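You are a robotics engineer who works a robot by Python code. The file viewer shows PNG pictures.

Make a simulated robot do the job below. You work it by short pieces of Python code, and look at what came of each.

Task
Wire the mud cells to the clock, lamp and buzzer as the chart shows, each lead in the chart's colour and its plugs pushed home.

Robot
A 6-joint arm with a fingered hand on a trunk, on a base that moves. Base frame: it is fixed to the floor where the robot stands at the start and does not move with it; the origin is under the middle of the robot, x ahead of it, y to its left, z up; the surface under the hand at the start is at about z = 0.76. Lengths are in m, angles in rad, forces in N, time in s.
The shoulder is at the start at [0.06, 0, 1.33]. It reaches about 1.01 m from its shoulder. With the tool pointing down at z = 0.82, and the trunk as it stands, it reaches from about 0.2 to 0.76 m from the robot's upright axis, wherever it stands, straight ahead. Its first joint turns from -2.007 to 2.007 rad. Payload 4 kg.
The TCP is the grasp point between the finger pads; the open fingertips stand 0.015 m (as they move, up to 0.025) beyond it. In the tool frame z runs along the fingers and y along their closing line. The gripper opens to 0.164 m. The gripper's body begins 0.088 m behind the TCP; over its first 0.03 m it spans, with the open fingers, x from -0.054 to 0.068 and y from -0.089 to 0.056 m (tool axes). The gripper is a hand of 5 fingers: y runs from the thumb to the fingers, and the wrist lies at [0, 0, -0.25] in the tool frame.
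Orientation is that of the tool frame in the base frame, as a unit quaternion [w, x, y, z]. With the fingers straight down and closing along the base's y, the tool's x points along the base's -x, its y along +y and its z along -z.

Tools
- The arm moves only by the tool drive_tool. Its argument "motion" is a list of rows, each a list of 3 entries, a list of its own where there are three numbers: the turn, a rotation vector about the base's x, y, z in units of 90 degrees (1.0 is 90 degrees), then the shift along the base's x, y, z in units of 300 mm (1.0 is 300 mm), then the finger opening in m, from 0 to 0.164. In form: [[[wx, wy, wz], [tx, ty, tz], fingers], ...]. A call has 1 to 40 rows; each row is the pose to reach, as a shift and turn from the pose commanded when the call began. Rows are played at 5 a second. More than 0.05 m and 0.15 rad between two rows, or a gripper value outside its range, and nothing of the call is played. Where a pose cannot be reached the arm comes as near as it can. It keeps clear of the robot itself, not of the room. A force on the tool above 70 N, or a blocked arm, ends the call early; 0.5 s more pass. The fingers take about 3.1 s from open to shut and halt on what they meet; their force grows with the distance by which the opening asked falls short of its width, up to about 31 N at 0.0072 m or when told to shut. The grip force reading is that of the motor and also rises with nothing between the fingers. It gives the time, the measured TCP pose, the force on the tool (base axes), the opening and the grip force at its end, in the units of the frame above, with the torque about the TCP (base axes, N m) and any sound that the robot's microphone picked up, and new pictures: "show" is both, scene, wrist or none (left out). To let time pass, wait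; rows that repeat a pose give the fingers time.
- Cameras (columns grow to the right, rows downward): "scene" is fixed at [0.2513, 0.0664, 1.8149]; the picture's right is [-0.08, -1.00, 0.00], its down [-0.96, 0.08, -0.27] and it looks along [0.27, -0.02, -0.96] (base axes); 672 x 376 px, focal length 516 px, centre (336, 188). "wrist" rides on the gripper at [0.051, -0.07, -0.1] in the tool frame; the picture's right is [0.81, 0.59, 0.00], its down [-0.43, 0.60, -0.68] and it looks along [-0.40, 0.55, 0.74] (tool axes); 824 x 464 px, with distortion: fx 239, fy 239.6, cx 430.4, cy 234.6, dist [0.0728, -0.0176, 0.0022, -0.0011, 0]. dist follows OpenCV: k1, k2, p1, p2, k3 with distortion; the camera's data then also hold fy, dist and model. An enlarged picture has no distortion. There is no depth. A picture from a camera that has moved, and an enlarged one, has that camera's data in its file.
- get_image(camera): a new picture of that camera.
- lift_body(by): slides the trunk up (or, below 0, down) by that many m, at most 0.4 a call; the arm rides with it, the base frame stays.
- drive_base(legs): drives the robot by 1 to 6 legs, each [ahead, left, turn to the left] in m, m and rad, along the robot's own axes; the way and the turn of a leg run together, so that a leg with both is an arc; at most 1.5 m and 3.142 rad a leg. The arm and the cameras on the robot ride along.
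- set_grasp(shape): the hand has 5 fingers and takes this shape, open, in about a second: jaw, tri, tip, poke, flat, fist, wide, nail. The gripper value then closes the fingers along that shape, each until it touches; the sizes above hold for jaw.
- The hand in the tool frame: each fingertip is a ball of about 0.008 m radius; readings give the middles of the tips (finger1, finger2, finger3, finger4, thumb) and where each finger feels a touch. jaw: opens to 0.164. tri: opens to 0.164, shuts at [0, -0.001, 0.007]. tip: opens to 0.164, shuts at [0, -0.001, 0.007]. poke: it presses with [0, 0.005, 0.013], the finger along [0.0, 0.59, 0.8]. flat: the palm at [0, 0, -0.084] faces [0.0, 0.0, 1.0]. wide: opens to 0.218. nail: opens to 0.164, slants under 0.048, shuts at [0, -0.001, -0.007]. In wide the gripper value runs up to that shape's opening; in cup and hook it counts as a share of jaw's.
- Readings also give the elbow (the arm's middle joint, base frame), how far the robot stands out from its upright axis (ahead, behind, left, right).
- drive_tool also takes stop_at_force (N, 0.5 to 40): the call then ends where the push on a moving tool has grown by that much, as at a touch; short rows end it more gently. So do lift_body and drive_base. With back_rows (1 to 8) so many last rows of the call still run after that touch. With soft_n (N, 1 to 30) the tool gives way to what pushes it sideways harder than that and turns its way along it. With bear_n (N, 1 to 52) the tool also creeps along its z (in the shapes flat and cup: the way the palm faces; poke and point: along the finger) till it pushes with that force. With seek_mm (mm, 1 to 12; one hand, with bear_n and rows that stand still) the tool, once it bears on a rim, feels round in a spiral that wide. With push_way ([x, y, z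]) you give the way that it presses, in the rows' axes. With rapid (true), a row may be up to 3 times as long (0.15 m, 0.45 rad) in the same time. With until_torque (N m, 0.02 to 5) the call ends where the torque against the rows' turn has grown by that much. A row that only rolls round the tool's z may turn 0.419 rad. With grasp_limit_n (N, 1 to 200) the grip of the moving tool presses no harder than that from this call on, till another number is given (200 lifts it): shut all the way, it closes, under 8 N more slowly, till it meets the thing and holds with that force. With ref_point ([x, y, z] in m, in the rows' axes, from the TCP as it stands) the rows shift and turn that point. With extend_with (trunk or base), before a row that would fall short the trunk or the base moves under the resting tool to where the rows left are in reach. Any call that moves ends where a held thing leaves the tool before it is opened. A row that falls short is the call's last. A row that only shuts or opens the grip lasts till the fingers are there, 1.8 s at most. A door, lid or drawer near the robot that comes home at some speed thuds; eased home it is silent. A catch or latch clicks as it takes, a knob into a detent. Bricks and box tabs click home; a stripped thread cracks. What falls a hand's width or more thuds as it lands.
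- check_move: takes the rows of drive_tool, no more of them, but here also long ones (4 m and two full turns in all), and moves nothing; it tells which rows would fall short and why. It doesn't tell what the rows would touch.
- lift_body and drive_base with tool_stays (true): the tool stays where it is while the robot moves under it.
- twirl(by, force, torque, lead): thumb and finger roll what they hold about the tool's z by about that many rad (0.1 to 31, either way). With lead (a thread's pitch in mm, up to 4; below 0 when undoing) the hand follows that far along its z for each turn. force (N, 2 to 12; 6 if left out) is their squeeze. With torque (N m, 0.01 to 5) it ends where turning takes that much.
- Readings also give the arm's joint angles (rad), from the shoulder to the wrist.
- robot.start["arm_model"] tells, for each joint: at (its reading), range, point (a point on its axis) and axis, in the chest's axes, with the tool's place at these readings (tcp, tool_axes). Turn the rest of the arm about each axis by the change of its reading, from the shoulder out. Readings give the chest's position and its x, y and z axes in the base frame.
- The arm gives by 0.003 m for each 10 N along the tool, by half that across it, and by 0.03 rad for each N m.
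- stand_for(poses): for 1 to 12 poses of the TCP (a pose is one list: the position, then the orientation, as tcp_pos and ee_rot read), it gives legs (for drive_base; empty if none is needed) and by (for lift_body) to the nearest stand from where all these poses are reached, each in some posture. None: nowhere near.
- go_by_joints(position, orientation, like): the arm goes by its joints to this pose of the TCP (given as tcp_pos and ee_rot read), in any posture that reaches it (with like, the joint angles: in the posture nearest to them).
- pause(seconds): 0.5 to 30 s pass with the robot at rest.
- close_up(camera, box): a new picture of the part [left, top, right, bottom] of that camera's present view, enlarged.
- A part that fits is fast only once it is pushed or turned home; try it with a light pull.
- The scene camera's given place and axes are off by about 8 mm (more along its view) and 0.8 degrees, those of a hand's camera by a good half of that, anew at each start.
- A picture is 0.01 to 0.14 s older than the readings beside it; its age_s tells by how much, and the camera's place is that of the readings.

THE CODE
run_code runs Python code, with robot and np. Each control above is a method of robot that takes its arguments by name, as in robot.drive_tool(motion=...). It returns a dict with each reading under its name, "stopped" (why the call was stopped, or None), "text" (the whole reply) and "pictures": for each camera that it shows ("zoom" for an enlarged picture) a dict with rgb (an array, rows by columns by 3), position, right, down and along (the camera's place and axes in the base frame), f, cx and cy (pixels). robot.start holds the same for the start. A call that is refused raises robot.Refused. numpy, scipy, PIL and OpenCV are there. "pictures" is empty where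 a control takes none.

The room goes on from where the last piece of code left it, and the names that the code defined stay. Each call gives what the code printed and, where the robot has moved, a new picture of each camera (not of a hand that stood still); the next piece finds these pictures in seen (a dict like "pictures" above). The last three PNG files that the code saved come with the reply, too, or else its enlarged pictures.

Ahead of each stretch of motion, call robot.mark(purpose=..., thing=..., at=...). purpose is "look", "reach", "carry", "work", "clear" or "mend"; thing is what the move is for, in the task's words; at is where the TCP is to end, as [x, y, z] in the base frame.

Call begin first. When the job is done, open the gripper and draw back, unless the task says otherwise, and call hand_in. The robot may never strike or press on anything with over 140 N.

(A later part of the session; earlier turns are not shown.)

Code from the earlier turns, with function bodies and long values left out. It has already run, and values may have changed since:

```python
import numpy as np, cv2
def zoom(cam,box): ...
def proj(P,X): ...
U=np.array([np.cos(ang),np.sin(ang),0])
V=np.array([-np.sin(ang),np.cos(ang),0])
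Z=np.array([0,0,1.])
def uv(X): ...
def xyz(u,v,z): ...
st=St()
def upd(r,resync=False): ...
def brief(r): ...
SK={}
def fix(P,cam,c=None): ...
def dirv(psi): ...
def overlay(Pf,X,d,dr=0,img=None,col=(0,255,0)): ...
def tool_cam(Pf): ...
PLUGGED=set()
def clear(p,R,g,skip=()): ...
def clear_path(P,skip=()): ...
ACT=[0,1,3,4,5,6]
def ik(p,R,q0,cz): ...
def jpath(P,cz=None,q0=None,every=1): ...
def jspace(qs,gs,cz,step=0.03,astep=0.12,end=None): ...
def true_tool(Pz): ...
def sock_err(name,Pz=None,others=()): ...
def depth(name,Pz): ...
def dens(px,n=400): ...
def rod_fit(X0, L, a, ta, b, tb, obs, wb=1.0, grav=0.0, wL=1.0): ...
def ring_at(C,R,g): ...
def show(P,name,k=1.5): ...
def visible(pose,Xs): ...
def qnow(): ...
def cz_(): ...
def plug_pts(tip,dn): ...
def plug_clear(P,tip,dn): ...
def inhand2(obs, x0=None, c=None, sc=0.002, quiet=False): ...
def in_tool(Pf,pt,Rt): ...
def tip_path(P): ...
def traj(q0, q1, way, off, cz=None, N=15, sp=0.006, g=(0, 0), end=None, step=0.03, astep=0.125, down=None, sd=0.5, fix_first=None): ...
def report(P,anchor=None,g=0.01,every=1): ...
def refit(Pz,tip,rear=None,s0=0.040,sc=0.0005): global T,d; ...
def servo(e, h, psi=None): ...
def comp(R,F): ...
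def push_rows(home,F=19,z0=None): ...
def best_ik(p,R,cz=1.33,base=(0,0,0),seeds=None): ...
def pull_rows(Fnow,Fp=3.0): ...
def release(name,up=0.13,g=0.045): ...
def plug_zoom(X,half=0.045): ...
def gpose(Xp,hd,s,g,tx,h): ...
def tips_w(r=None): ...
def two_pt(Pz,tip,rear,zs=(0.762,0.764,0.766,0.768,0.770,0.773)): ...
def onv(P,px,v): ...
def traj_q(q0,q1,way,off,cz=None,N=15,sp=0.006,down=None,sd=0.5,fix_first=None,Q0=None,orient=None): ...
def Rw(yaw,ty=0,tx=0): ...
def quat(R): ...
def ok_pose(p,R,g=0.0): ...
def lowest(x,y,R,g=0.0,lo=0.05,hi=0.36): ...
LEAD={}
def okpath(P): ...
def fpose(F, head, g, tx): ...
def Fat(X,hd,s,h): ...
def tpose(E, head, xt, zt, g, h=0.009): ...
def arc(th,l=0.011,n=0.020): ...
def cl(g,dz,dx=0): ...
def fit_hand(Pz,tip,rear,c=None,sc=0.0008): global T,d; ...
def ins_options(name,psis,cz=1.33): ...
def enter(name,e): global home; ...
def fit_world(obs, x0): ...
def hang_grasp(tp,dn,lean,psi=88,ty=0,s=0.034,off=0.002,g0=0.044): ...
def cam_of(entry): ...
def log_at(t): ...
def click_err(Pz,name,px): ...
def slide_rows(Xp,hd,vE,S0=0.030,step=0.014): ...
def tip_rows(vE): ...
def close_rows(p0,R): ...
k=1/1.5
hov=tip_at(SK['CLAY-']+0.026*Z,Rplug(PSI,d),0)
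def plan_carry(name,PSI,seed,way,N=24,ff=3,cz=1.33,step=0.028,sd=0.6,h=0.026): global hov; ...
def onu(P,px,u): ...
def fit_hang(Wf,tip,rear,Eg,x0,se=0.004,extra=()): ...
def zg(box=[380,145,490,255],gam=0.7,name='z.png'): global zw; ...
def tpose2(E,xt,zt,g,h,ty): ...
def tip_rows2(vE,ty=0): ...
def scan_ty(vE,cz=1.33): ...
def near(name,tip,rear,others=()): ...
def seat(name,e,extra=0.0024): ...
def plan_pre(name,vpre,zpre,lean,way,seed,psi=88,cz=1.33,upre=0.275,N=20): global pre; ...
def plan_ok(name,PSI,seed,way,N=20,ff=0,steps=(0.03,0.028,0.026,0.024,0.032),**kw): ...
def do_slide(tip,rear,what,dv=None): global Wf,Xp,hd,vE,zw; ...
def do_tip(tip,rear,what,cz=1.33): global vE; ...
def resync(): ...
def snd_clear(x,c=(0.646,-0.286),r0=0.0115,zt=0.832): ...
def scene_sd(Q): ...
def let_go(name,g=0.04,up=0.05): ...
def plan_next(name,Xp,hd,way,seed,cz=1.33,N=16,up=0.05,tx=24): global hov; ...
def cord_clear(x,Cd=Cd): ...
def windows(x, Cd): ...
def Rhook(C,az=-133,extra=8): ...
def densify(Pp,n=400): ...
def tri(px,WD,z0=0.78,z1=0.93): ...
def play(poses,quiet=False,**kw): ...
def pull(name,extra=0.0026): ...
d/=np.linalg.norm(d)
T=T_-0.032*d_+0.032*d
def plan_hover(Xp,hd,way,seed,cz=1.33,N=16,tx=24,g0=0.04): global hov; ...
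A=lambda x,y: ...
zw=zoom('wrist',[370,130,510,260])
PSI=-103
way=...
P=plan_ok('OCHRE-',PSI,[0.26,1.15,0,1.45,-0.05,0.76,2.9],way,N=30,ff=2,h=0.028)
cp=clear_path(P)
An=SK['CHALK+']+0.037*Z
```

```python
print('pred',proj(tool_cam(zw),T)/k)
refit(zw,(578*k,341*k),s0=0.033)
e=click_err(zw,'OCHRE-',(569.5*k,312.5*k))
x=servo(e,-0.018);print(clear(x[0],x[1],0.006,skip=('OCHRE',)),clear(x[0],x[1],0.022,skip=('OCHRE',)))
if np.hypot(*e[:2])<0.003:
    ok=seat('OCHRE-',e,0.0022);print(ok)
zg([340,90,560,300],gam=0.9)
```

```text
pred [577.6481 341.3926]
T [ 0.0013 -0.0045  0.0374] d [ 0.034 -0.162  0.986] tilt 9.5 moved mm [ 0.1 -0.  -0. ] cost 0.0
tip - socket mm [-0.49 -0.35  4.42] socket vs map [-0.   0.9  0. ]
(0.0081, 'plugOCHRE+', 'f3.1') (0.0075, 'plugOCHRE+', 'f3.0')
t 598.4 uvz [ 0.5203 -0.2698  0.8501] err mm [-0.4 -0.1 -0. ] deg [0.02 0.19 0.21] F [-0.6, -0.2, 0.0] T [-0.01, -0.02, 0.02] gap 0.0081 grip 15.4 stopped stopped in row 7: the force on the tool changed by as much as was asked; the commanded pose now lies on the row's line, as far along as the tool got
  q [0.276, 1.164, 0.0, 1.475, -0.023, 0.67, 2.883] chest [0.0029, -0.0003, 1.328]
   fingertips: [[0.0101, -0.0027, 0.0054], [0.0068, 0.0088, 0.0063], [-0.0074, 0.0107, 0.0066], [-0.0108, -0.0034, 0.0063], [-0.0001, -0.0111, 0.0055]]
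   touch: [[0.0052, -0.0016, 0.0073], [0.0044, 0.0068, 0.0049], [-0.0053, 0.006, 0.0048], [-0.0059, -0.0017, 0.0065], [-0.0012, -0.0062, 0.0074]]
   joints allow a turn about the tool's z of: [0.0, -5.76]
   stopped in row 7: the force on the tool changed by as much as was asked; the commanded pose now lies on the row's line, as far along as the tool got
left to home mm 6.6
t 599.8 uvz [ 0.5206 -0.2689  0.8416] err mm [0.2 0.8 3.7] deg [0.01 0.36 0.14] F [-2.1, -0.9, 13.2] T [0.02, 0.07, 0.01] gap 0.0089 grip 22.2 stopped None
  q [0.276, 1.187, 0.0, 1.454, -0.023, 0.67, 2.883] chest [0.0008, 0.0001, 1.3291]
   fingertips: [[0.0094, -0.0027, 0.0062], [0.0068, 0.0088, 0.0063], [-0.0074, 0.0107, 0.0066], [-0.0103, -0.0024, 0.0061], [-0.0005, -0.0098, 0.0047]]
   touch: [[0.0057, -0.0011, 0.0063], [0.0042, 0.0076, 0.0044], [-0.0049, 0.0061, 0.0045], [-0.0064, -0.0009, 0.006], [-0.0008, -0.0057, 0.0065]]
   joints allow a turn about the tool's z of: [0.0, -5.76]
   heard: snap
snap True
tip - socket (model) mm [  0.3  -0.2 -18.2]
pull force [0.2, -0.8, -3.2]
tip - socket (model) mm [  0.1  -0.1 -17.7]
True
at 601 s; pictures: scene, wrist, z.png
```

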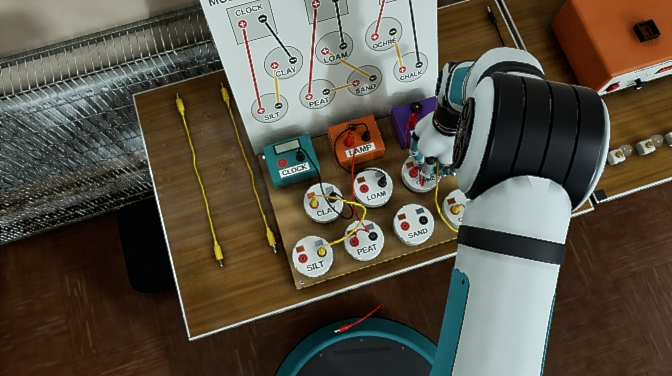

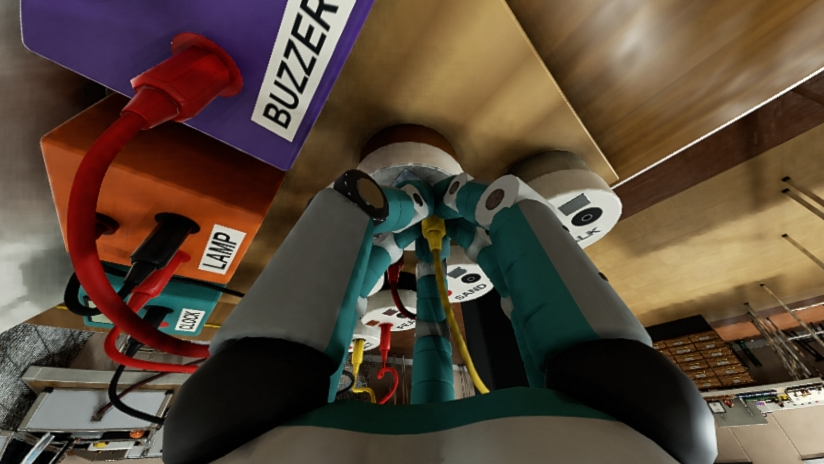

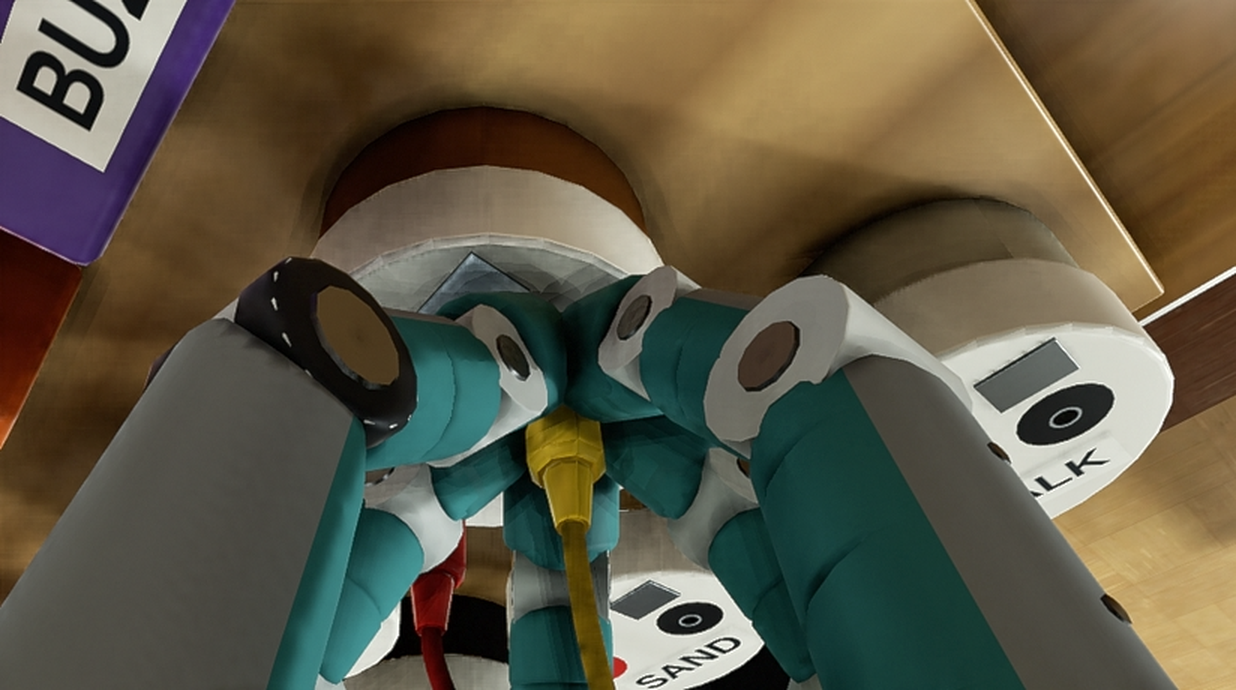

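```python
for nm in ('Y2','Y3'):
    Xq,hq=LEAD[nm];hq%=360;vq=uv(Xq)[1]
    for cz in (1.33,1.25,1.2,1.15,1.1):
        PP=[fpose(Fat(Xq,hq,0.060,0.03),hq,0.032,24)]+slide_rows(Xq,hq,vq,S0=0.031,step=0.016)+tip_rows2(vq,0)
        PP+=close_rows(PP[-1][0],PP[-1][1])
        q=np.array([-0.4,1.0,0,1.6,0.2,0.8,0.3]);Qs=[];es=[]
        for x in PP: q,e,_=ik(x[0],x[1],q,cz);Qs.append(q);es.append(e)
        Qs=np.array(Qs);print(nm,cz,'first',Qs[0][ACT].round(2),'last',Qs[-1][ACT].round(2),'maxdq %.2f'%np.abs(np.diff(Qs,axis=0)).max(),'e %.4f'%max(es),'q6 range',Qs[:,5].min().round(2),Qs[:,5].max().round(2))
```

```text
Y2 1.33 first [-0.58  1.37  1.25  0.18  0.92  0.21] last [-0.85  1.16  2.05  3.1   0.07 -2.47] maxdq 2.17 e 0.0001 q6 range 0.05 0.96
Y2 1.25 first [-0.58  1.17  1.41  0.17  0.97  0.22] last [-0.85  0.92  2.2   0.17  0.02  0.45] maxdq 0.22 e 0.0002 q6 range 0.01 0.99
Y2 1.2 first [-0.58  1.05  1.48  0.17  1.01  0.23] last [-0.85  0.77  2.28  0.03  0.1   0.59] maxdq 0.19 e 0.0001 q6 range 0.09 1.02
Y2 1.15 first [-0.58  0.94  1.53  0.16  1.07  0.24] last [-0.85  0.61  2.34  0.02  0.2   0.61] maxdq 0.14 e 0.0002 q6 range 0.19 1.07
Y2 1.1 first [-0.58  0.84  1.57  0.16  1.13  0.26] last [-0.85  0.45  2.38  0.01  0.32  0.61] maxdq 0.12 e 0.0001 q6 range 0.31 1.13
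Y3 1.33 first [-0.4   1.31  1.4   0.09  0.85  0.09] last [-0.55  1.17  2.17  3.13  0.19 -2.81] maxdq 1.91 e 0.0001 q6 range 0.04 0.88
Y3 1.25 first [-0.4   1.11  1.55  0.09  0.9   0.1 ] last [-0.55  0.91  2.33  3.12  0.1  -2.8 ] maxdq 1.86 e 0.0001 q6 range 0.02 0.92
Y3 1.2 first [-0.4   0.99  1.62  0.09  0.95  0.11] last [-0.55  0.74  2.42 -0.12 -0.01  0.44] maxdq 0.41 e 0.0002 q6 range -0.02 0.96
Y3 1.15 first [-0.4   0.88  1.67  0.08  1.01  0.11] last [-0.55  0.57  2.48  0.02  0.1   0.3 ] maxdq 0.14 e 0.0001 q6 range 0.09 1.01
Y3 1.1 first [-0.4   0.77  1.7   0.08  1.08  0.12] last [-0.55  0.38  2.53  0.01  0.24  0.31] maxdq 0.13 e 0.0001 q6 range 0.23 1.08
at 601 s; pictures: none, as the robot has not moved
```

```python
p0,R0=st.p.copy(),st.R.copy();PLUGGED.add('OCHRE-')
L=[(p0,R0,0.022),(p0+0.008*Z,R0,0.028),(p0+0.026*Z-0.003*R0[:,2],R0,0.032),(p0+0.055*Z-0.005*R0[:,2],R0,0.034),(p0+0.085*Z-0.005*R0[:,2],R0,0.034)]
print([clear(*x) for x in L]);assert okpath(L)
robot.mark(purpose='clear',thing='yellow lead plug in OCHRE -',at=[float(a) for a in L[-1][0]])
r=play(L[:1],quiet=True)
r=play(L[1:],stop_at_force=4)
```

```text
[(0.0015, 'plugOCHRE-', 'f3.0'), (0.0044, 'plugOCHRE-', 'f3.0'), (0.0093, 'plugOCHRE-', 'f3.0'), (0.0263, 'plugOCHRE-', 'f5.0'), (0.0524, 'plugOCHRE-', 'f5.0')]
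t 606.3 uvz [ 0.5201 -0.2693  0.934 ] err mm [-1.   0.6 -0.9] deg [0.1  0.27 0.21] F [1.3, 0.9, 0.2] T [0.02, 0.03, 0.0] gap 0.0335 grip 0.2 stopped None
  q [0.276, 0.965, 0.0, 1.59, -0.019, 0.752, 2.88] chest [0.0024, 0.0013, 1.3282]
   fingertips: [[0.0239, -0.0084, 0.0071], [0.0151, 0.0196, 0.0069], [-0.0141, 0.0193, 0.0068], [-0.0232, -0.0074, 0.0065], [-0.0003, -0.0248, 0.0055]]
   joints allow a turn about the tool's z of: [0.0, -5.76]
at 606 s; pictures: scene, wrist
```

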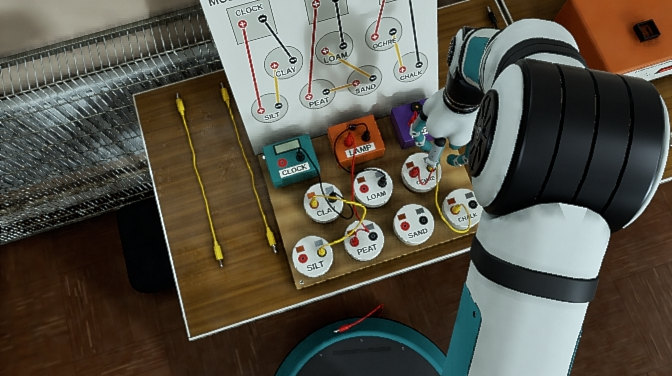

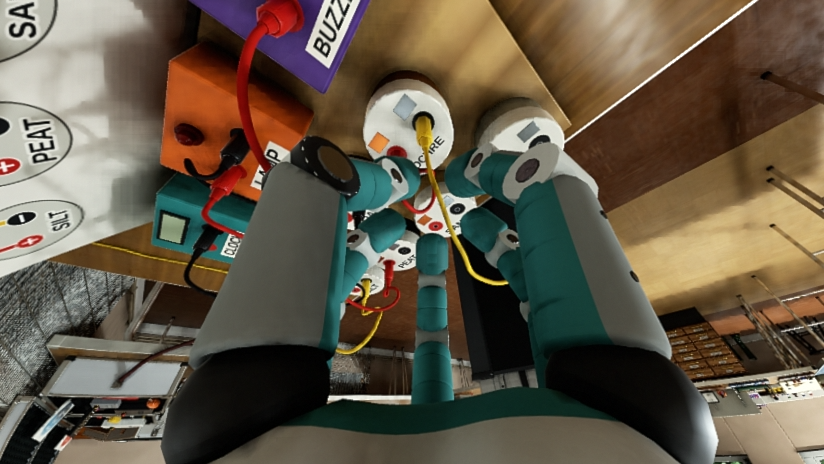

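```python
def plan_hover2(L,Xp,hd,way,seed,dz=0.0,cz=1.33,N=18,tx=24):
    global hov
    h0=fpose(Fat(Xp,hd,0.060,0.03),hd,0.032,tx);hov=(h0[0]+dz*Z,h0[1],h0[2])
    q1=ik(hov[0],hov[1],np.array(seed,float),cz)[0];q0=ik(L[-1][0],L[-1][1],qnow(),cz)[0];print('hover q',q1.round(2))
    Q=traj_q(q0,q1,list(way),np.zeros(3),cz=cz,N=N)
    for step,ast in ((0.04,0.135),(0.038,0.125),(0.036,0.118),(0.034,0.11)):
        keep=st.p.copy();st.p=L[-1][0].copy()
        try: P=jspace(Q,np.linspace(L[-1][2],0.032,len(Q)),cz,step=step,astep=ast,end=hov)
        finally: st.p=keep
        if okpath(L+P): return L+P
    print('NO PATH');return L+P
Xp,hd=LEAD['Y2'];hd%=360
L=[(st.p+0.025*Z,st.R.copy(),0.034),(st.p+0.055*Z,st.R.copy(),0.034)]
P=plan_hover2(L,Xp,hd,[xyz(0.515,-0.22,1.03),xyz(0.50,-0.03,1.04),xyz(0.505,0.13,1.01)],[-0.58,0.94,0,1.53,0.16,1.07,0.24],dz=0.18)
print(len(P));jpath(P,every=3);cp=clear_path(P)
print([uv(x[0]).round(3).tolist() for x in P])
```

```text
hover q [-0.58  0.94  0.    1.53  0.16  1.07  0.24]
28
0 [ 0.27  0.92  1.61 -0.02  0.79  2.88] dq 0.05 e 0.0000 margin 0.12 elbow [ 0.32 -0.16  1.51] wrist [ 0.56 -0.29  1.21]
3 [ 0.24  0.8   1.66 -0.01  0.89  2.71] dq 0.11 e 0.0000 margin 0.29 elbow [ 0.31 -0.14  1.55] wrist [ 0.56 -0.27  1.26]
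6 [0.16 0.76 1.69 0.   0.97 2.39] dq 0.11 e 0.0000 margin 0.44 elbow [ 0.31 -0.11  1.56] wrist [ 0.58 -0.22  1.27]
9 [0.06 0.75 1.72 0.02 1.03 2.07] dq 0.10 e 0.0000 margin 0.38 elbow [ 0.32 -0.09  1.56] wrist [ 0.59 -0.17  1.27]
12 [-0.05  0.75  1.73  0.05  1.08  1.77] dq 0.10 e 0.0000 margin 0.33 elbow [ 0.32 -0.06  1.56] wrist [ 0.6  -0.11  1.27]
15 [-0.17  0.76  1.72  0.07  1.12  1.46] dq 0.10 e 0.0000 margin 0.30 elbow [ 0.33 -0.03  1.56] wrist [ 0.61 -0.05  1.26]
18 [-0.28  0.78  1.69  0.1   1.13  1.14] dq 0.10 e 0.0000 margin 0.28 elbow [0.33 0.   1.55] wrist [0.61 0.02 1.26]
21 [-0.39  0.83  1.65  0.12  1.12  0.83] dq 0.10 e 0.0000 margin 0.29 elbow [0.34 0.03 1.54] wrist [0.62 0.08 1.24]
24 [-0.5   0.88  1.59  0.15  1.1   0.51] dq 0.11 e 0.0000 margin 0.31 elbow [0.34 0.07 1.52] wrist [0.61 0.14 1.23]
27 [-0.58  0.94  1.54  0.16  1.07  0.24] dq 0.05 e 0.0001 margin 0.34 elbow [0.35 0.09 1.51] wrist [0.61 0.19 1.21]
max dq 0.11 max e 0.0001 min margin 0.12
min clearance (0.0761, 'plugOCHRE-', 'f5.0', 0) of 28 rows
[[0.521, -0.27, 0.96], [0.521, -0.27, 0.99], [0.52, -0.263, 0.999], [0.519, -0.247, 1.013], [0.517, -0.232, 1.025], [0.515, -0.215, 1.03], [0.512, -0.197, 1.033], [0.51, -0.178, 1.035], [0.509, -0.16, 1.036], [0.507, -0.14, 1.037], [0.505, -0.121, 1.038], [0.503, -0.101, 1.039], [0.502, -0.081, 1.039], [0.501, -0.062, 1.04], [0.5, -0.043, 1.04], [0.5, -0.024, 1.04], [0.5, -0.005, 1.039], [0.5, 0.014, 1.037], [0.501, 0.033, 1.034], [0.502, 0.052, 1.03], [0.502, 0.071, 1.026], [0.503, 0.09, 1.021], [0.504, 0.109, 1.016], [0.505, 0.127, 1.011], [0.506, 0.145, 1.005], [0.507, 0.163, 0.997], [0.508, 0.181, 0.988], [0.508, 0.19, 0.984]]
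at 606 s; pictures: scene, wrist
```

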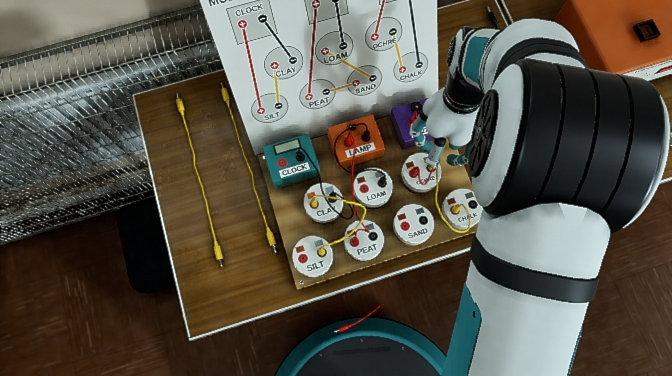

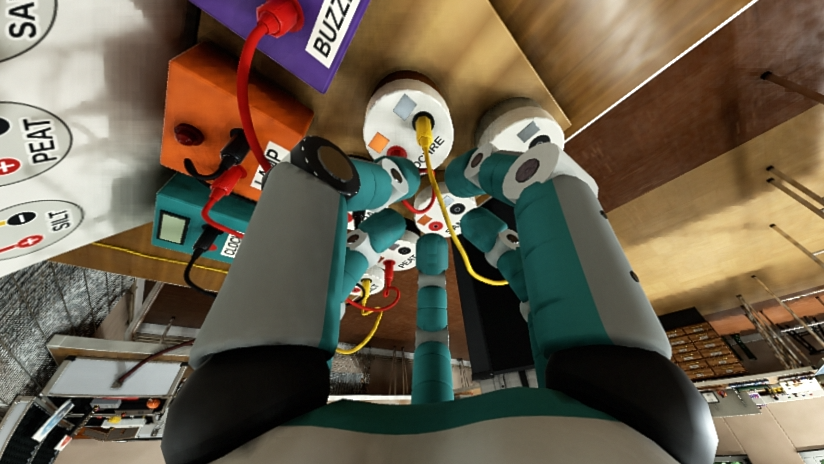

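```python
robot.mark(purpose='clear',thing='yellow lead plug in OCHRE -',at=[float(a) for a in P[1][0]])
r=play(P[:2],stop_at_force=4,quiet=True)
assert not r['stopped'],r['stopped']
robot.mark(purpose='reach',thing='yellow lead plug',at=[float(a) for a in P[-1][0]-0.18*Z])
r=play(P[2:])
def trunk(by,**kw):
    z0=st.last['chest position'][2];r=robot.lift_body(by=by,**kw);upd(r);dz=r['chest position'][2]-z0
    if not kw.get('tool_stays'): st.p=st.p+by*Z
    print('trunk dz %.4f'%dz,r['stopped']);brief(r);return r
r=trunk(-0.18)
zw=zoom('wrist',[340,110,520,270]);Wf=fix(zw,'wrist');show(overlay(Wf,Xp,dirv(hd)),'o.png',1.5)
```

```text
t 615.4 uvz [0.5072 0.1909 0.9833] err mm [-1.   0.6 -0.5] deg [-0.11  0.08 -0.04] F [-0.1, 0.5, -0.2] T [-0.02, 0.0, 0.0] gap 0.0327 grip 0.0 stopped None
  q [-0.578, 0.927, 0.0, 1.553, 0.162, 1.061, 0.241] chest [0.002, 0.0021, 1.329]
   fingertips: [[0.0228, -0.0077, 0.0072], [0.0143, 0.0186, 0.0054], [-0.0141, 0.0193, 0.0068], [-0.0232, -0.0074, 0.0065], [0.0004, -0.0237, 0.0063]]
   joints allow a turn about the tool's z of: [2.618, -3.142]
trunk dz -0.1771 None
t 618.2 uvz [0.5071 0.19   0.8041] err mm [-0.9 -0.3  0.3] deg [-0.05  0.15 -0.15] F [0.5, -0.2, -0.2] T [0.01, -0.02, 0.02] gap 0.0327 grip 0.0 stopped None
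  q [-0.579, 0.932, 0.0, 1.55, 0.162, 1.059, 0.241] chest [0.0016, 0.0024, 1.1519]
   fingertips: [[0.0228, -0.0077, 0.0072], [0.0143, 0.0186, 0.0054], [-0.0141, 0.0193, 0.0068], [-0.0232, -0.0074, 0.0065], [0.0004, -0.0237, 0.0063]]
at 618 s; pictures: scene, wrist, o.png
```

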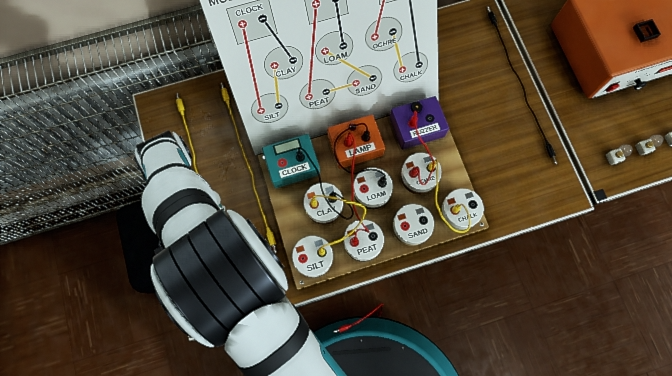

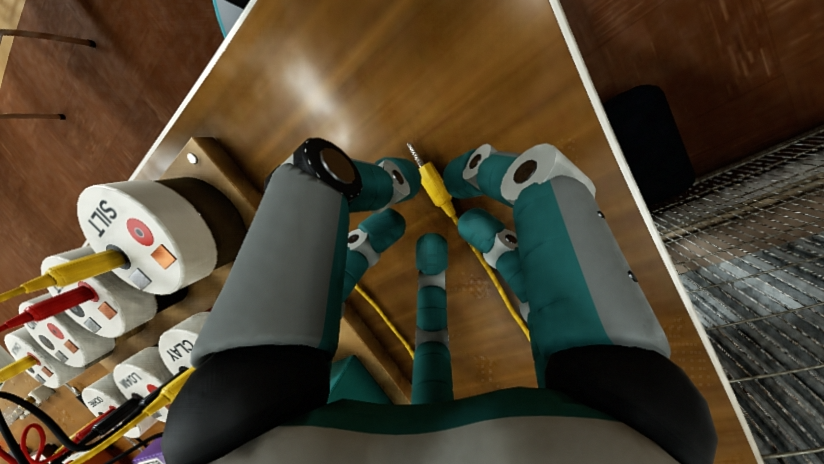

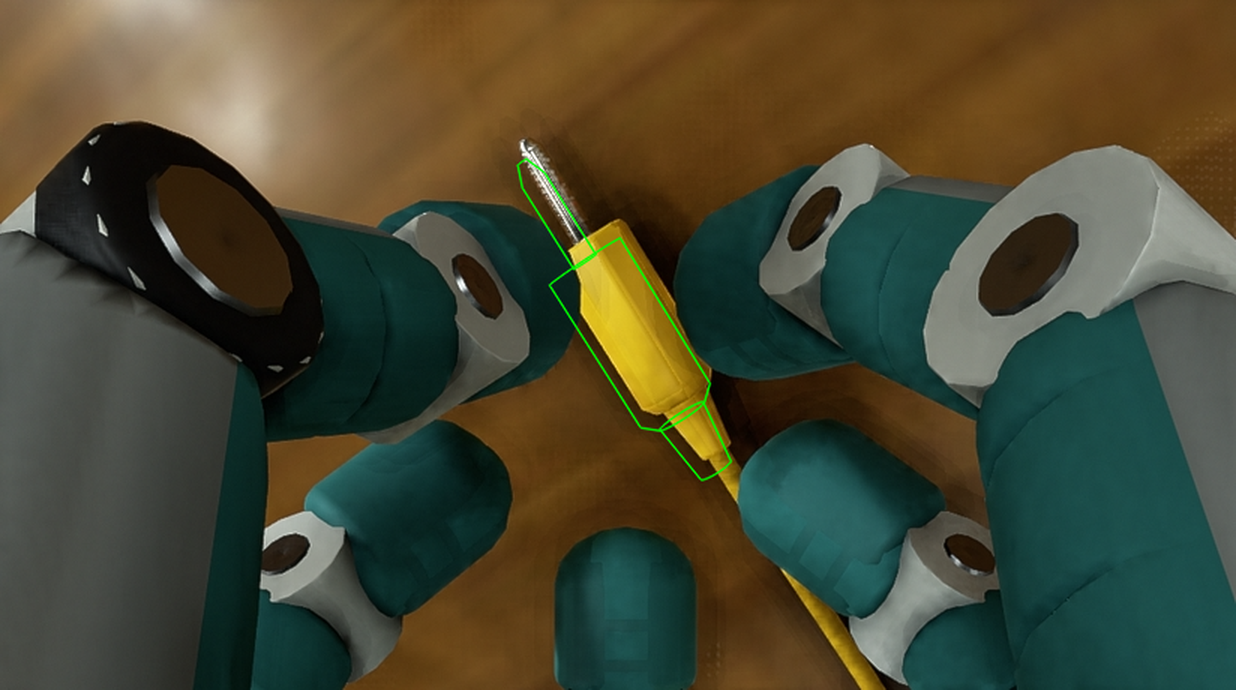

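```python
do_slide((525,140),(717,451),'yellow lead')
```

```text
tip [0.4608 0.1921 0.766 ] heading 180.0 len 0.0547
cmd - pic [ 1.9 -1.  -0.2]
max dq 0.06 max e 0.0001 min margin 0.35
(0.0005, 'table', 'f2.0')
t 625.9 uvz [0.3562 0.1915 0.7815] err mm [ 0.1 -0.1  0.3] deg [ 0.24 -0.56  0.24] F [0.1, -0.2, 0.8] T [0.03, 0.0, 0.0] gap 0.0197 grip 0.1 stopped None
  q [-0.696, 0.771, 0.0, 2.021, 0.281, 0.754, 0.22] chest [0.0017, 0.0018, 1.1515]
   fingertips: [[0.0173, -0.0047, 0.007], [0.0107, 0.0146, 0.0072], [-0.0111, 0.0137, 0.0071], [-0.0169, -0.0061, 0.0072], [0.0, -0.0176, 0.0071]]
   joints allow a turn about the tool's z of: [2.793, -3.142]
[[0.3489 0.2087 0.7771]
 [0.3664 0.2022 0.7689]
 [0.3658 0.1804 0.7694]
 [0.3477 0.1745 0.7774]
 [0.3372 0.1914 0.7823]]
at 626 s; pictures: scene, wrist, o.png
```

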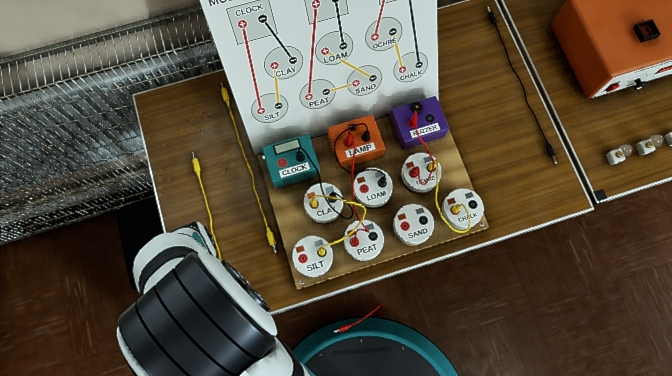

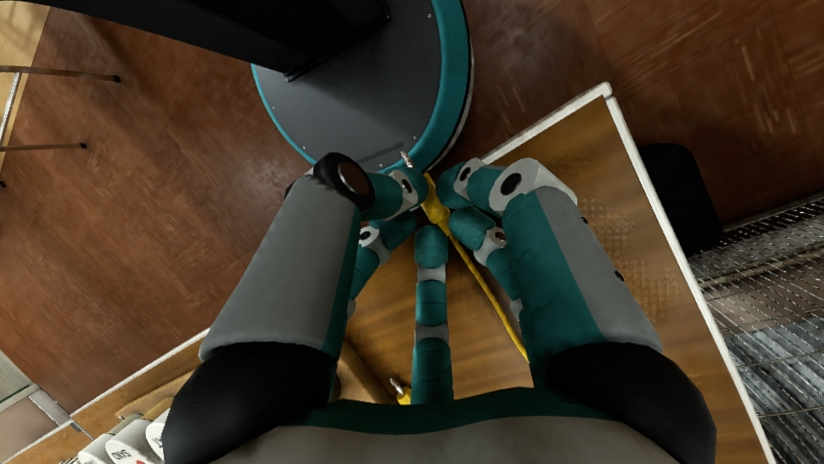

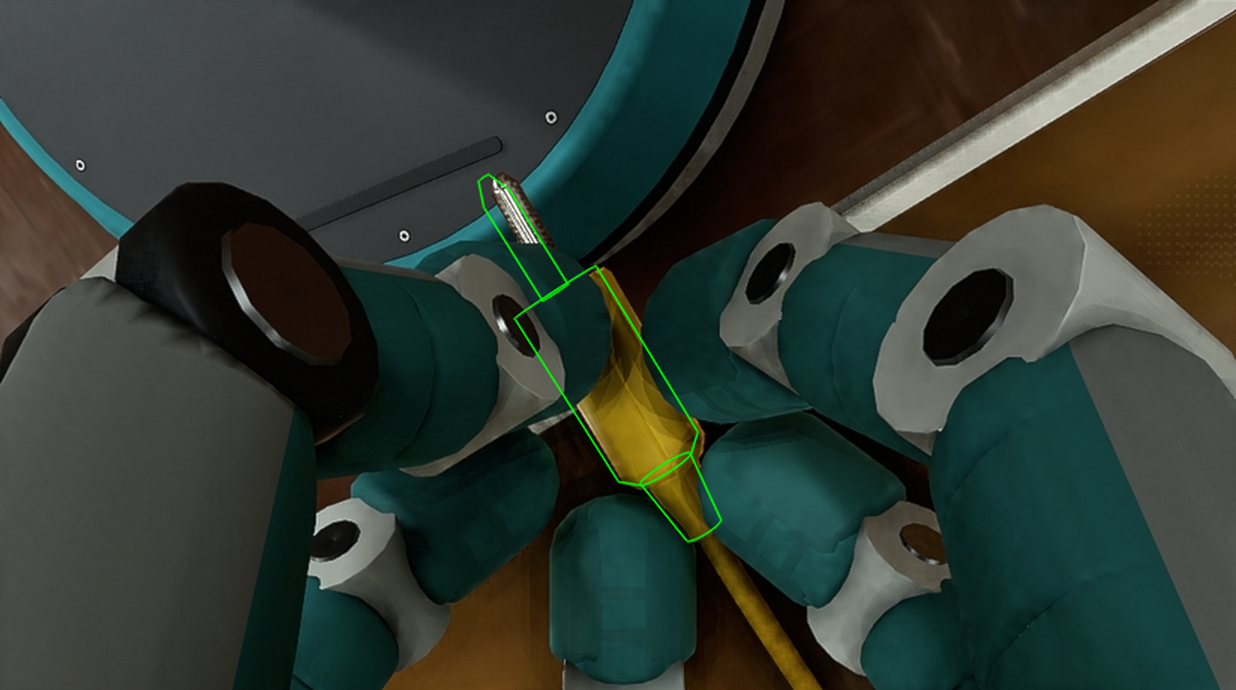

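```python
do_tip((498,175),(705,533),'yellow lead',cz=1.151)
```

```text
tip [0.3162 0.1935 0.766 ] heading 178.0 len 0.0548
cmd - pic [-0.6  0.1 -0.1]
[(np.float64(0.15), np.float64(-0.0)), (np.float64(0.154), np.float64(-0.4)), (np.float64(0.158), np.float64(-0.8)), (np.float64(0.16), np.float64(0.4))]
ty -0.0
t 627.9 uvz [0.3477 0.1923 0.7748] err mm [ 0.6 -0.4 -1. ] deg [ 0.12 -0.12  0.12] F [-0.3, 0.8, 0.3] T [0.04, 0.02, -0.04] gap 0.0297 grip 0.0 stopped None
  q [-0.843, 0.618, 0.0, 2.328, 0.007, 0.195, 0.607] chest [0.0014, 0.0017, 1.1514]
   fingertips: [[0.022, -0.0072, 0.0067], [0.0124, 0.0181, 0.0063], [-0.0127, 0.0192, 0.0065], [-0.0219, -0.0075, 0.0075], [-0.0005, -0.0235, 0.0062]]
   joints allow a turn about the tool's z of: [2.443, -3.665]
[[0.3405 0.2143 0.7681]
 [0.3658 0.2047 0.7685]
 [0.3669 0.1796 0.7683]
 [0.3403 0.1704 0.7673]
 [0.3242 0.1917 0.7686]]
at 628 s; pictures: scene, wrist, z.png
```

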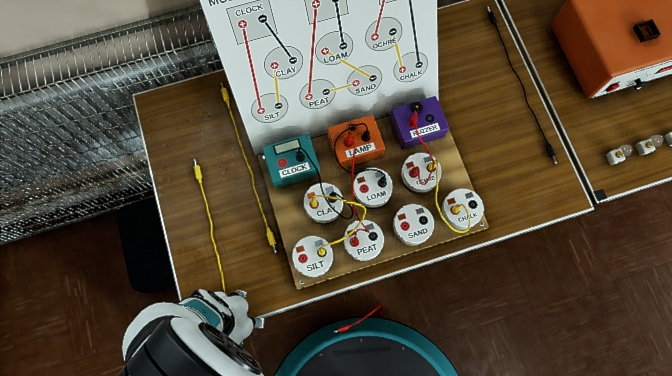

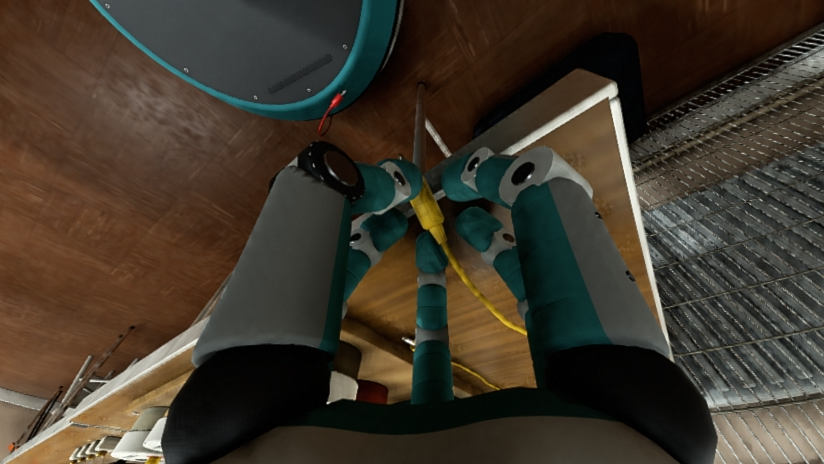

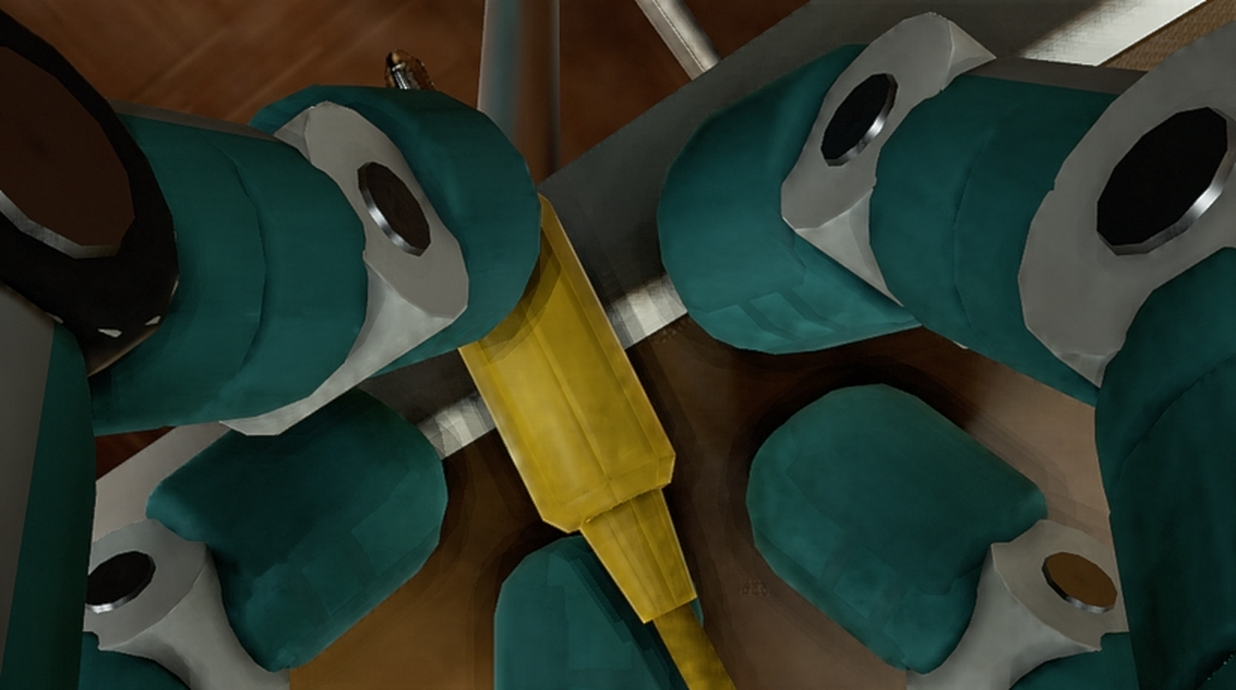

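```python
zR1=zoom('wrist',[290,75,380,150]);show(np.clip((zR1['rgb']/255.)**0.6*255,0,255).astype(np.uint8),'r.png',1.5)
r=play(close_rows(st.p.copy(),st.R.copy()),grasp_limit_n=15);zg(gam=0.8)
```

```text
t 629.9 uvz [0.3408 0.1941 0.7781] err mm [-0.7  1.2 -0.7] deg [ 0.03 -0.05  0.12] F [-0.9, 1.0, -1.1] T [0.05, -0.01, -0.02] gap 0.0218 grip 14.9 stopped None
  q [-0.857, 0.606, 0.0, 2.342, 0.007, 0.195, 0.621] chest [0.0014, 0.0018, 1.1514]
   fingertips: [[0.0109, -0.0044, 0.0021], [0.007, 0.0087, 0.0026], [-0.0073, 0.0079, 0.0022], [-0.01, -0.0039, 0.0037], [-0.0007, -0.0121, 0.003]]
   touch: [[0.0058, -0.002, 0.0046], [0.0041, 0.005, 0.0031], [-0.0037, 0.0043, 0.0037], [-0.0054, -0.0029, 0.0038], [-0.0002, -0.0064, 0.0051]]
   joints allow a turn about the tool's z of: [2.443, -3.665]
at 630 s; pictures: scene, wrist, r.png, z.png
```

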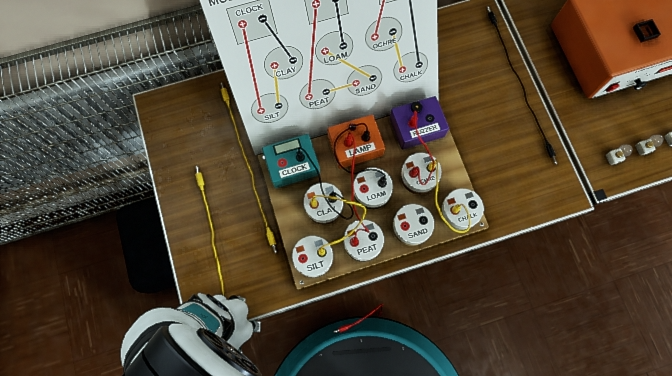

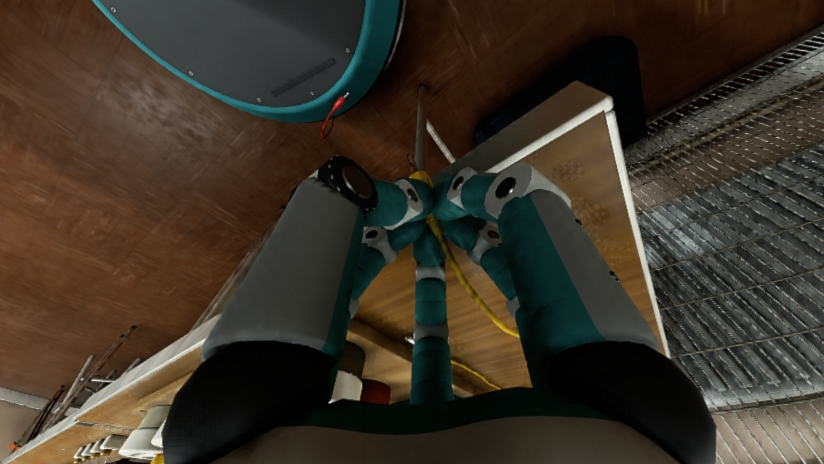

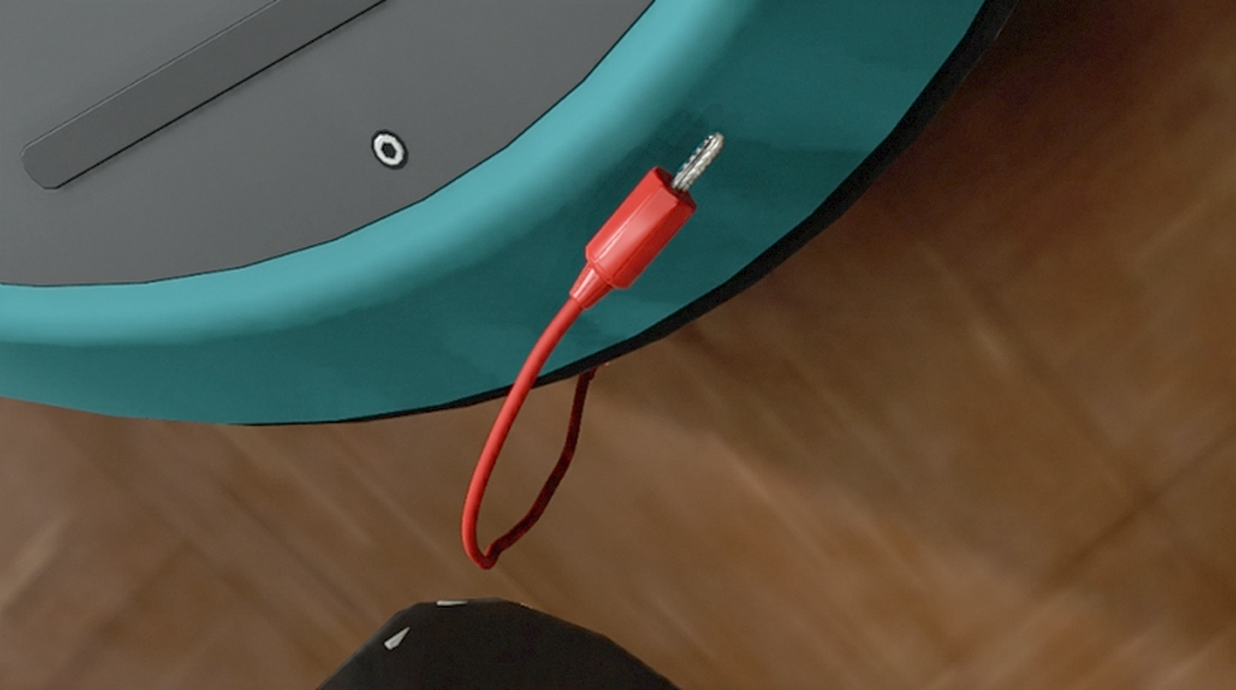

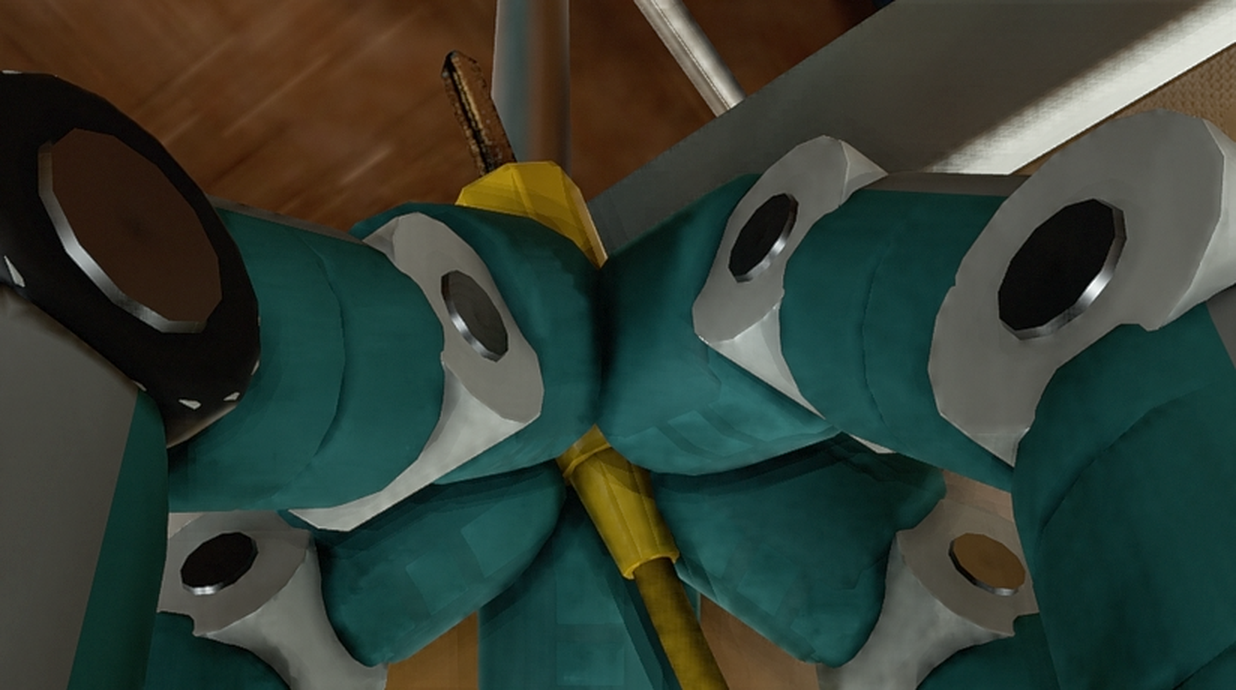

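```python
fit_hand(zw,(456*k,53*k),(650*k,562*k))
robot.mark(purpose='carry',thing='yellow lead plug to SAND -',at=[float(a) for a in SK['SAND-']+0.07*Z])
r=trunk(0.178)
ins_options('SAND-',(-100,-86,-75,-60))
PSI=-80
way=[xyz(0.295,0.185,1.0),xyz(0.280,0.13,1.04),xyz(0.280,0.0,1.035),xyz(0.272,-0.12,1.0),xyz(0.275,-0.20,0.92),xyz(0.33,-0.216,0.868)]
P=plan_ok('SAND-',PSI,[0.1,1.1,0,1.6,-0.3,1.06,2.7],way,N=26,ff=2)
print(len(P));jpath(P,every=3);cp=clear_path(P)
for i,x in enumerate(P):
    print(i,uv(x[0]+x[1]@T).round(3),'plug tilt %.0f'%np.degrees(np.arccos(-(x[1]@d)[2])),'win %.0f'%np.degrees(np.arctan2(x[1][:,1]@V,x[1][:,1]@U)),cp[i][:3])
```

```text
T [ 0.0011 -0.0241  0.0407] d [ 0.001 -0.551  0.834] tilt 33.5 sd [0.0003 0.0003 0.0006 0.0095 0.0193] cost 1.1
 s of fingers [0.0431, 0.0499, 0.0498, 0.042, 0.0381] world dir [-0.55  0.   -0.83]
trunk dz 0.1744 None
t 632.7 uvz [0.3407 0.1938 0.9564] err mm [-0.7  0.9 -0.4] deg [ 0.03 -0.05  0.12] F [1.0, 0.4, -0.3] T [-0.03, -0.02, -0.01] gap 0.0202 grip 14.1 stopped None
  q [-0.855, 0.592, 0.0, 2.347, 0.007, 0.204, 0.62] chest [0.0011, 0.0033, 1.3258]
   fingertips: [[0.0104, -0.0039, 0.0028], [0.007, 0.0087, 0.0026], [-0.0073, 0.0079, 0.0022], [-0.01, -0.0039, 0.0037], [-0.0007, -0.0121, 0.003]]
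   touch: [[0.0065, -0.0019, 0.0044], [0.004, 0.0055, 0.0033], [-0.0038, 0.0053, 0.0048], [-0.0052, -0.0019, 0.0045], [-0.0002, -0.0072, 0.007]]
-100 (0.0121, 'plugOCHRE+', 'f5.2') []
-86 (0.0178, 'plugOCHRE+', 'f5.2') [[0.14, 1.22, 0.0, 1.52, -0.28, 0.96, 2.94], [0.14, 1.22, 0.0, 1.52, 2.86, -0.96, -0.2]]
-75 (0.0238, 'plugOCHRE+', 'cam') [[0.09, 1.2, 0.0, 1.57, -0.39, 0.91, 2.89], [0.09, 1.2, 0.0, 1.57, 2.75, -0.92, -0.26]]
-60 (0.0223, 'plugLOAM-', 'f5.2') [[0.04, 1.17, 0.0, 1.66, -0.56, 0.83, 2.84], [0.04, 1.17, 0.0, 1.66, 2.59, -0.83, -0.3]]
end q [ 0.11  1.1   0.    1.62 -0.33  0.97  2.89]
32
0 [-0.87  0.56  2.35 -0.03  0.24  0.67] dq 0.05 e 0.0000 margin 0.21 elbow [0.23 0.12 1.61] wrist [0.34 0.2  1.22]
3 [-0.94  0.31  2.42 -0.2   0.52  1.08] dq 0.15 e 0.0000 margin 0.15 elbow [0.17 0.08 1.65] wrist [0.32 0.21 1.3 ]
6 [-0.91  0.25  2.44 -0.27  0.71  1.41] dq 0.10 e 0.0000 margin 0.13 elbow [0.15 0.06 1.66] wrist [0.32 0.2  1.31]
9 [-0.82  0.26  2.44 -0.32  0.81  1.7 ] dq 0.09 e 0.0000 margin 0.12 elbow [0.17 0.06 1.66] wrist [0.34 0.17 1.31]
12 [-0.7   0.3   2.44 -0.36  0.87  1.96] dq 0.09 e 0.0000 margin 0.13 elbow [0.18 0.05 1.65] wrist [0.36 0.14 1.3 ]
15 [-0.55  0.34  2.43 -0.4   0.91  2.21] dq 0.08 e 0.0000 margin 0.14 elbow [0.2  0.03 1.65] wrist [0.38 0.09 1.28]
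18 [-0.37  0.41  2.4  -0.44  0.93  2.43] dq 0.07 e 0.0000 margin 0.16 elbow [0.23 0.01 1.63] wrist [0.4  0.03 1.26]
21 [-0.15  0.53  2.33 -0.48  0.94  2.63] dq 0.08 e 0.0000 margin 0.24 elbow [ 0.27 -0.03  1.61] wrist [ 0.42 -0.04  1.23]
24 [ 0.08  0.75  2.17 -0.52  0.92  2.78] dq 0.08 e 0.0000 margin 0.22 elbow [ 0.31 -0.1   1.56] wrist [ 0.44 -0.14  1.17]
27 [ 0.15  0.96  1.92 -0.46  0.9   2.86] dq 0.08 e 0.0000 margin 0.15 elbow [ 0.35 -0.13  1.5 ] wrist [ 0.48 -0.18  1.12]
30 [ 0.12  1.07  1.67 -0.35  0.96  2.89] dq 0.08 e 0.0000 margin 0.12 elbow [ 0.37 -0.13  1.46] wrist [ 0.55 -0.19  1.1 ]
31 [ 0.11  1.09  1.63 -0.33  0.97  2.89] dq 0.04 e 0.0000 margin 0.11 elbow [ 0.37 -0.12  1.46] wrist [ 0.56 -0.19  1.1 ]
max dq 0.15 max e 0.0001 min margin 0.11
min clearance (0.0447, 'plugOCHRE+', 'f5.2', 31) of 32 rows
0 [0.313 0.195 0.93 ] plug tilt 34 win 0 (0.195, 'table', 'f2.0')
1 [0.305 0.195 0.959] plug tilt 33 win -1 (0.2236, 'table', 'f2.0')
2 [0.298 0.19  0.987] plug tilt 33 win -4 (0.2447, 'SILT', 'f3.0')
3 [0.294 0.177 1.008] plug tilt 33 win -11 (0.2566, 'SILT', 'f3.0')
4 [0.289 0.162 1.022] plug tilt 33 win -16 (0.2598, 'plugSILT-', 'f3.0')
5 [0.285 0.145 1.03 ] plug tilt 33 win -22 (0.2576, 'plugSILT-', 'f3.0')
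6 [0.28  0.129 1.033] plug tilt 33 win -28 (0.2535, 'plugSILT-', 'f3.0')
7 [0.279 0.114 1.035] plug tilt 32 win -34 (0.2488, 'plugSILT-', 'f2.0')
8 [0.278 0.099 1.035] plug tilt 31 win -40 (0.243, 'plugSILT-', 'f2.0')
9 [0.278 0.083 1.035] plug tilt 30 win -46 (0.2376, 'plugSILT-', 'f2.0')
10 [0.279 0.068 1.035] plug tilt 29 win -52 (0.233, 'plugSILT-', 'f2.0')
11 [0.279 0.052 1.034] plug tilt 27 win -59 (0.2295, 'plugSILT-', 'f1.0')
12 [0.28  0.036 1.034] plug tilt 26 win -65 (0.2257, 'plugSILT-', 'f1.0')
13 [0.281 0.02  1.033] plug tilt 24 win -71 (0.2233, 'plugSILT-', 'f1.0')
14 [0.281 0.004 1.032] plug tilt 22 win -77 (0.2218, 'plugSILT-', 'f1.0')
15 [ 0.28  -0.013  1.03 ] plug tilt 21 win -84 (0.2203, 'plugSILT-', 'f1.1')
16 [ 0.279 -0.03   1.027] plug tilt 19 win -91 (0.219, 'plugSILT-', 'f1.1')
17 [ 0.278 -0.047  1.024] plug tilt 18 win -97 (0.2179, 'plugSILT-', 'f1.1')
18 [ 0.276 -0.065  1.019] plug tilt 16 win -104 (0.2111, 'plugSILT-', 'cam')
19 [ 0.274 -0.084  1.013] plug tilt 15 win -111 (0.2021, 'plugSILT-', 'cam')
20 [ 0.273 -0.103  1.006] plug tilt 13 win -119 (0.1942, 'plugPEAT+', 'cam')
21 [ 0.272 -0.123  0.996] plug tilt 12 win -126 (0.1817, 'plugPEAT+', 'cam')
22 [ 0.271 -0.146  0.981] plug tilt 11 win -134 (0.1704, 'plugPEAT+', 'cam')
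23 [ 0.27  -0.169  0.963] plug tilt 11 win -141 (0.1628, 'plugPEAT+', 'cam')
24 [ 0.27  -0.188  0.94 ] plug tilt 10 win -147 (0.1543, 'plugCHALK+', 'cam')
25 [ 0.277 -0.2    0.915] plug tilt 10 win -153 (0.1213, 'plugCHALK+', 'cam')
26 [ 0.295 -0.207  0.892] plug tilt 8 win -157 (0.0982, 'plugCHALK+', 'cam')
27 [ 0.319 -0.213  0.874] plug tilt 6 win -161 (0.0842, 'plugCHALK+', 'f1.2')
28 [ 0.347 -0.219  0.861] plug tilt 4 win -164 (0.0628, 'plugCHALK+', 'f1.2')
29 [ 0.376 -0.22   0.853] plug tilt 3 win -167 (0.0494, 'plugCHALK+', 'f1.1')
30 [ 0.407 -0.218  0.849] plug tilt 1 win -169 (0.0457, 'plugCHALK+', 'f1.1')
31 [ 0.422 -0.217  0.848] plug tilt 0 win -170 (0.0447, 'plugOCHRE+', 'f5.2')
at 633 s; pictures: scene, wrist
```

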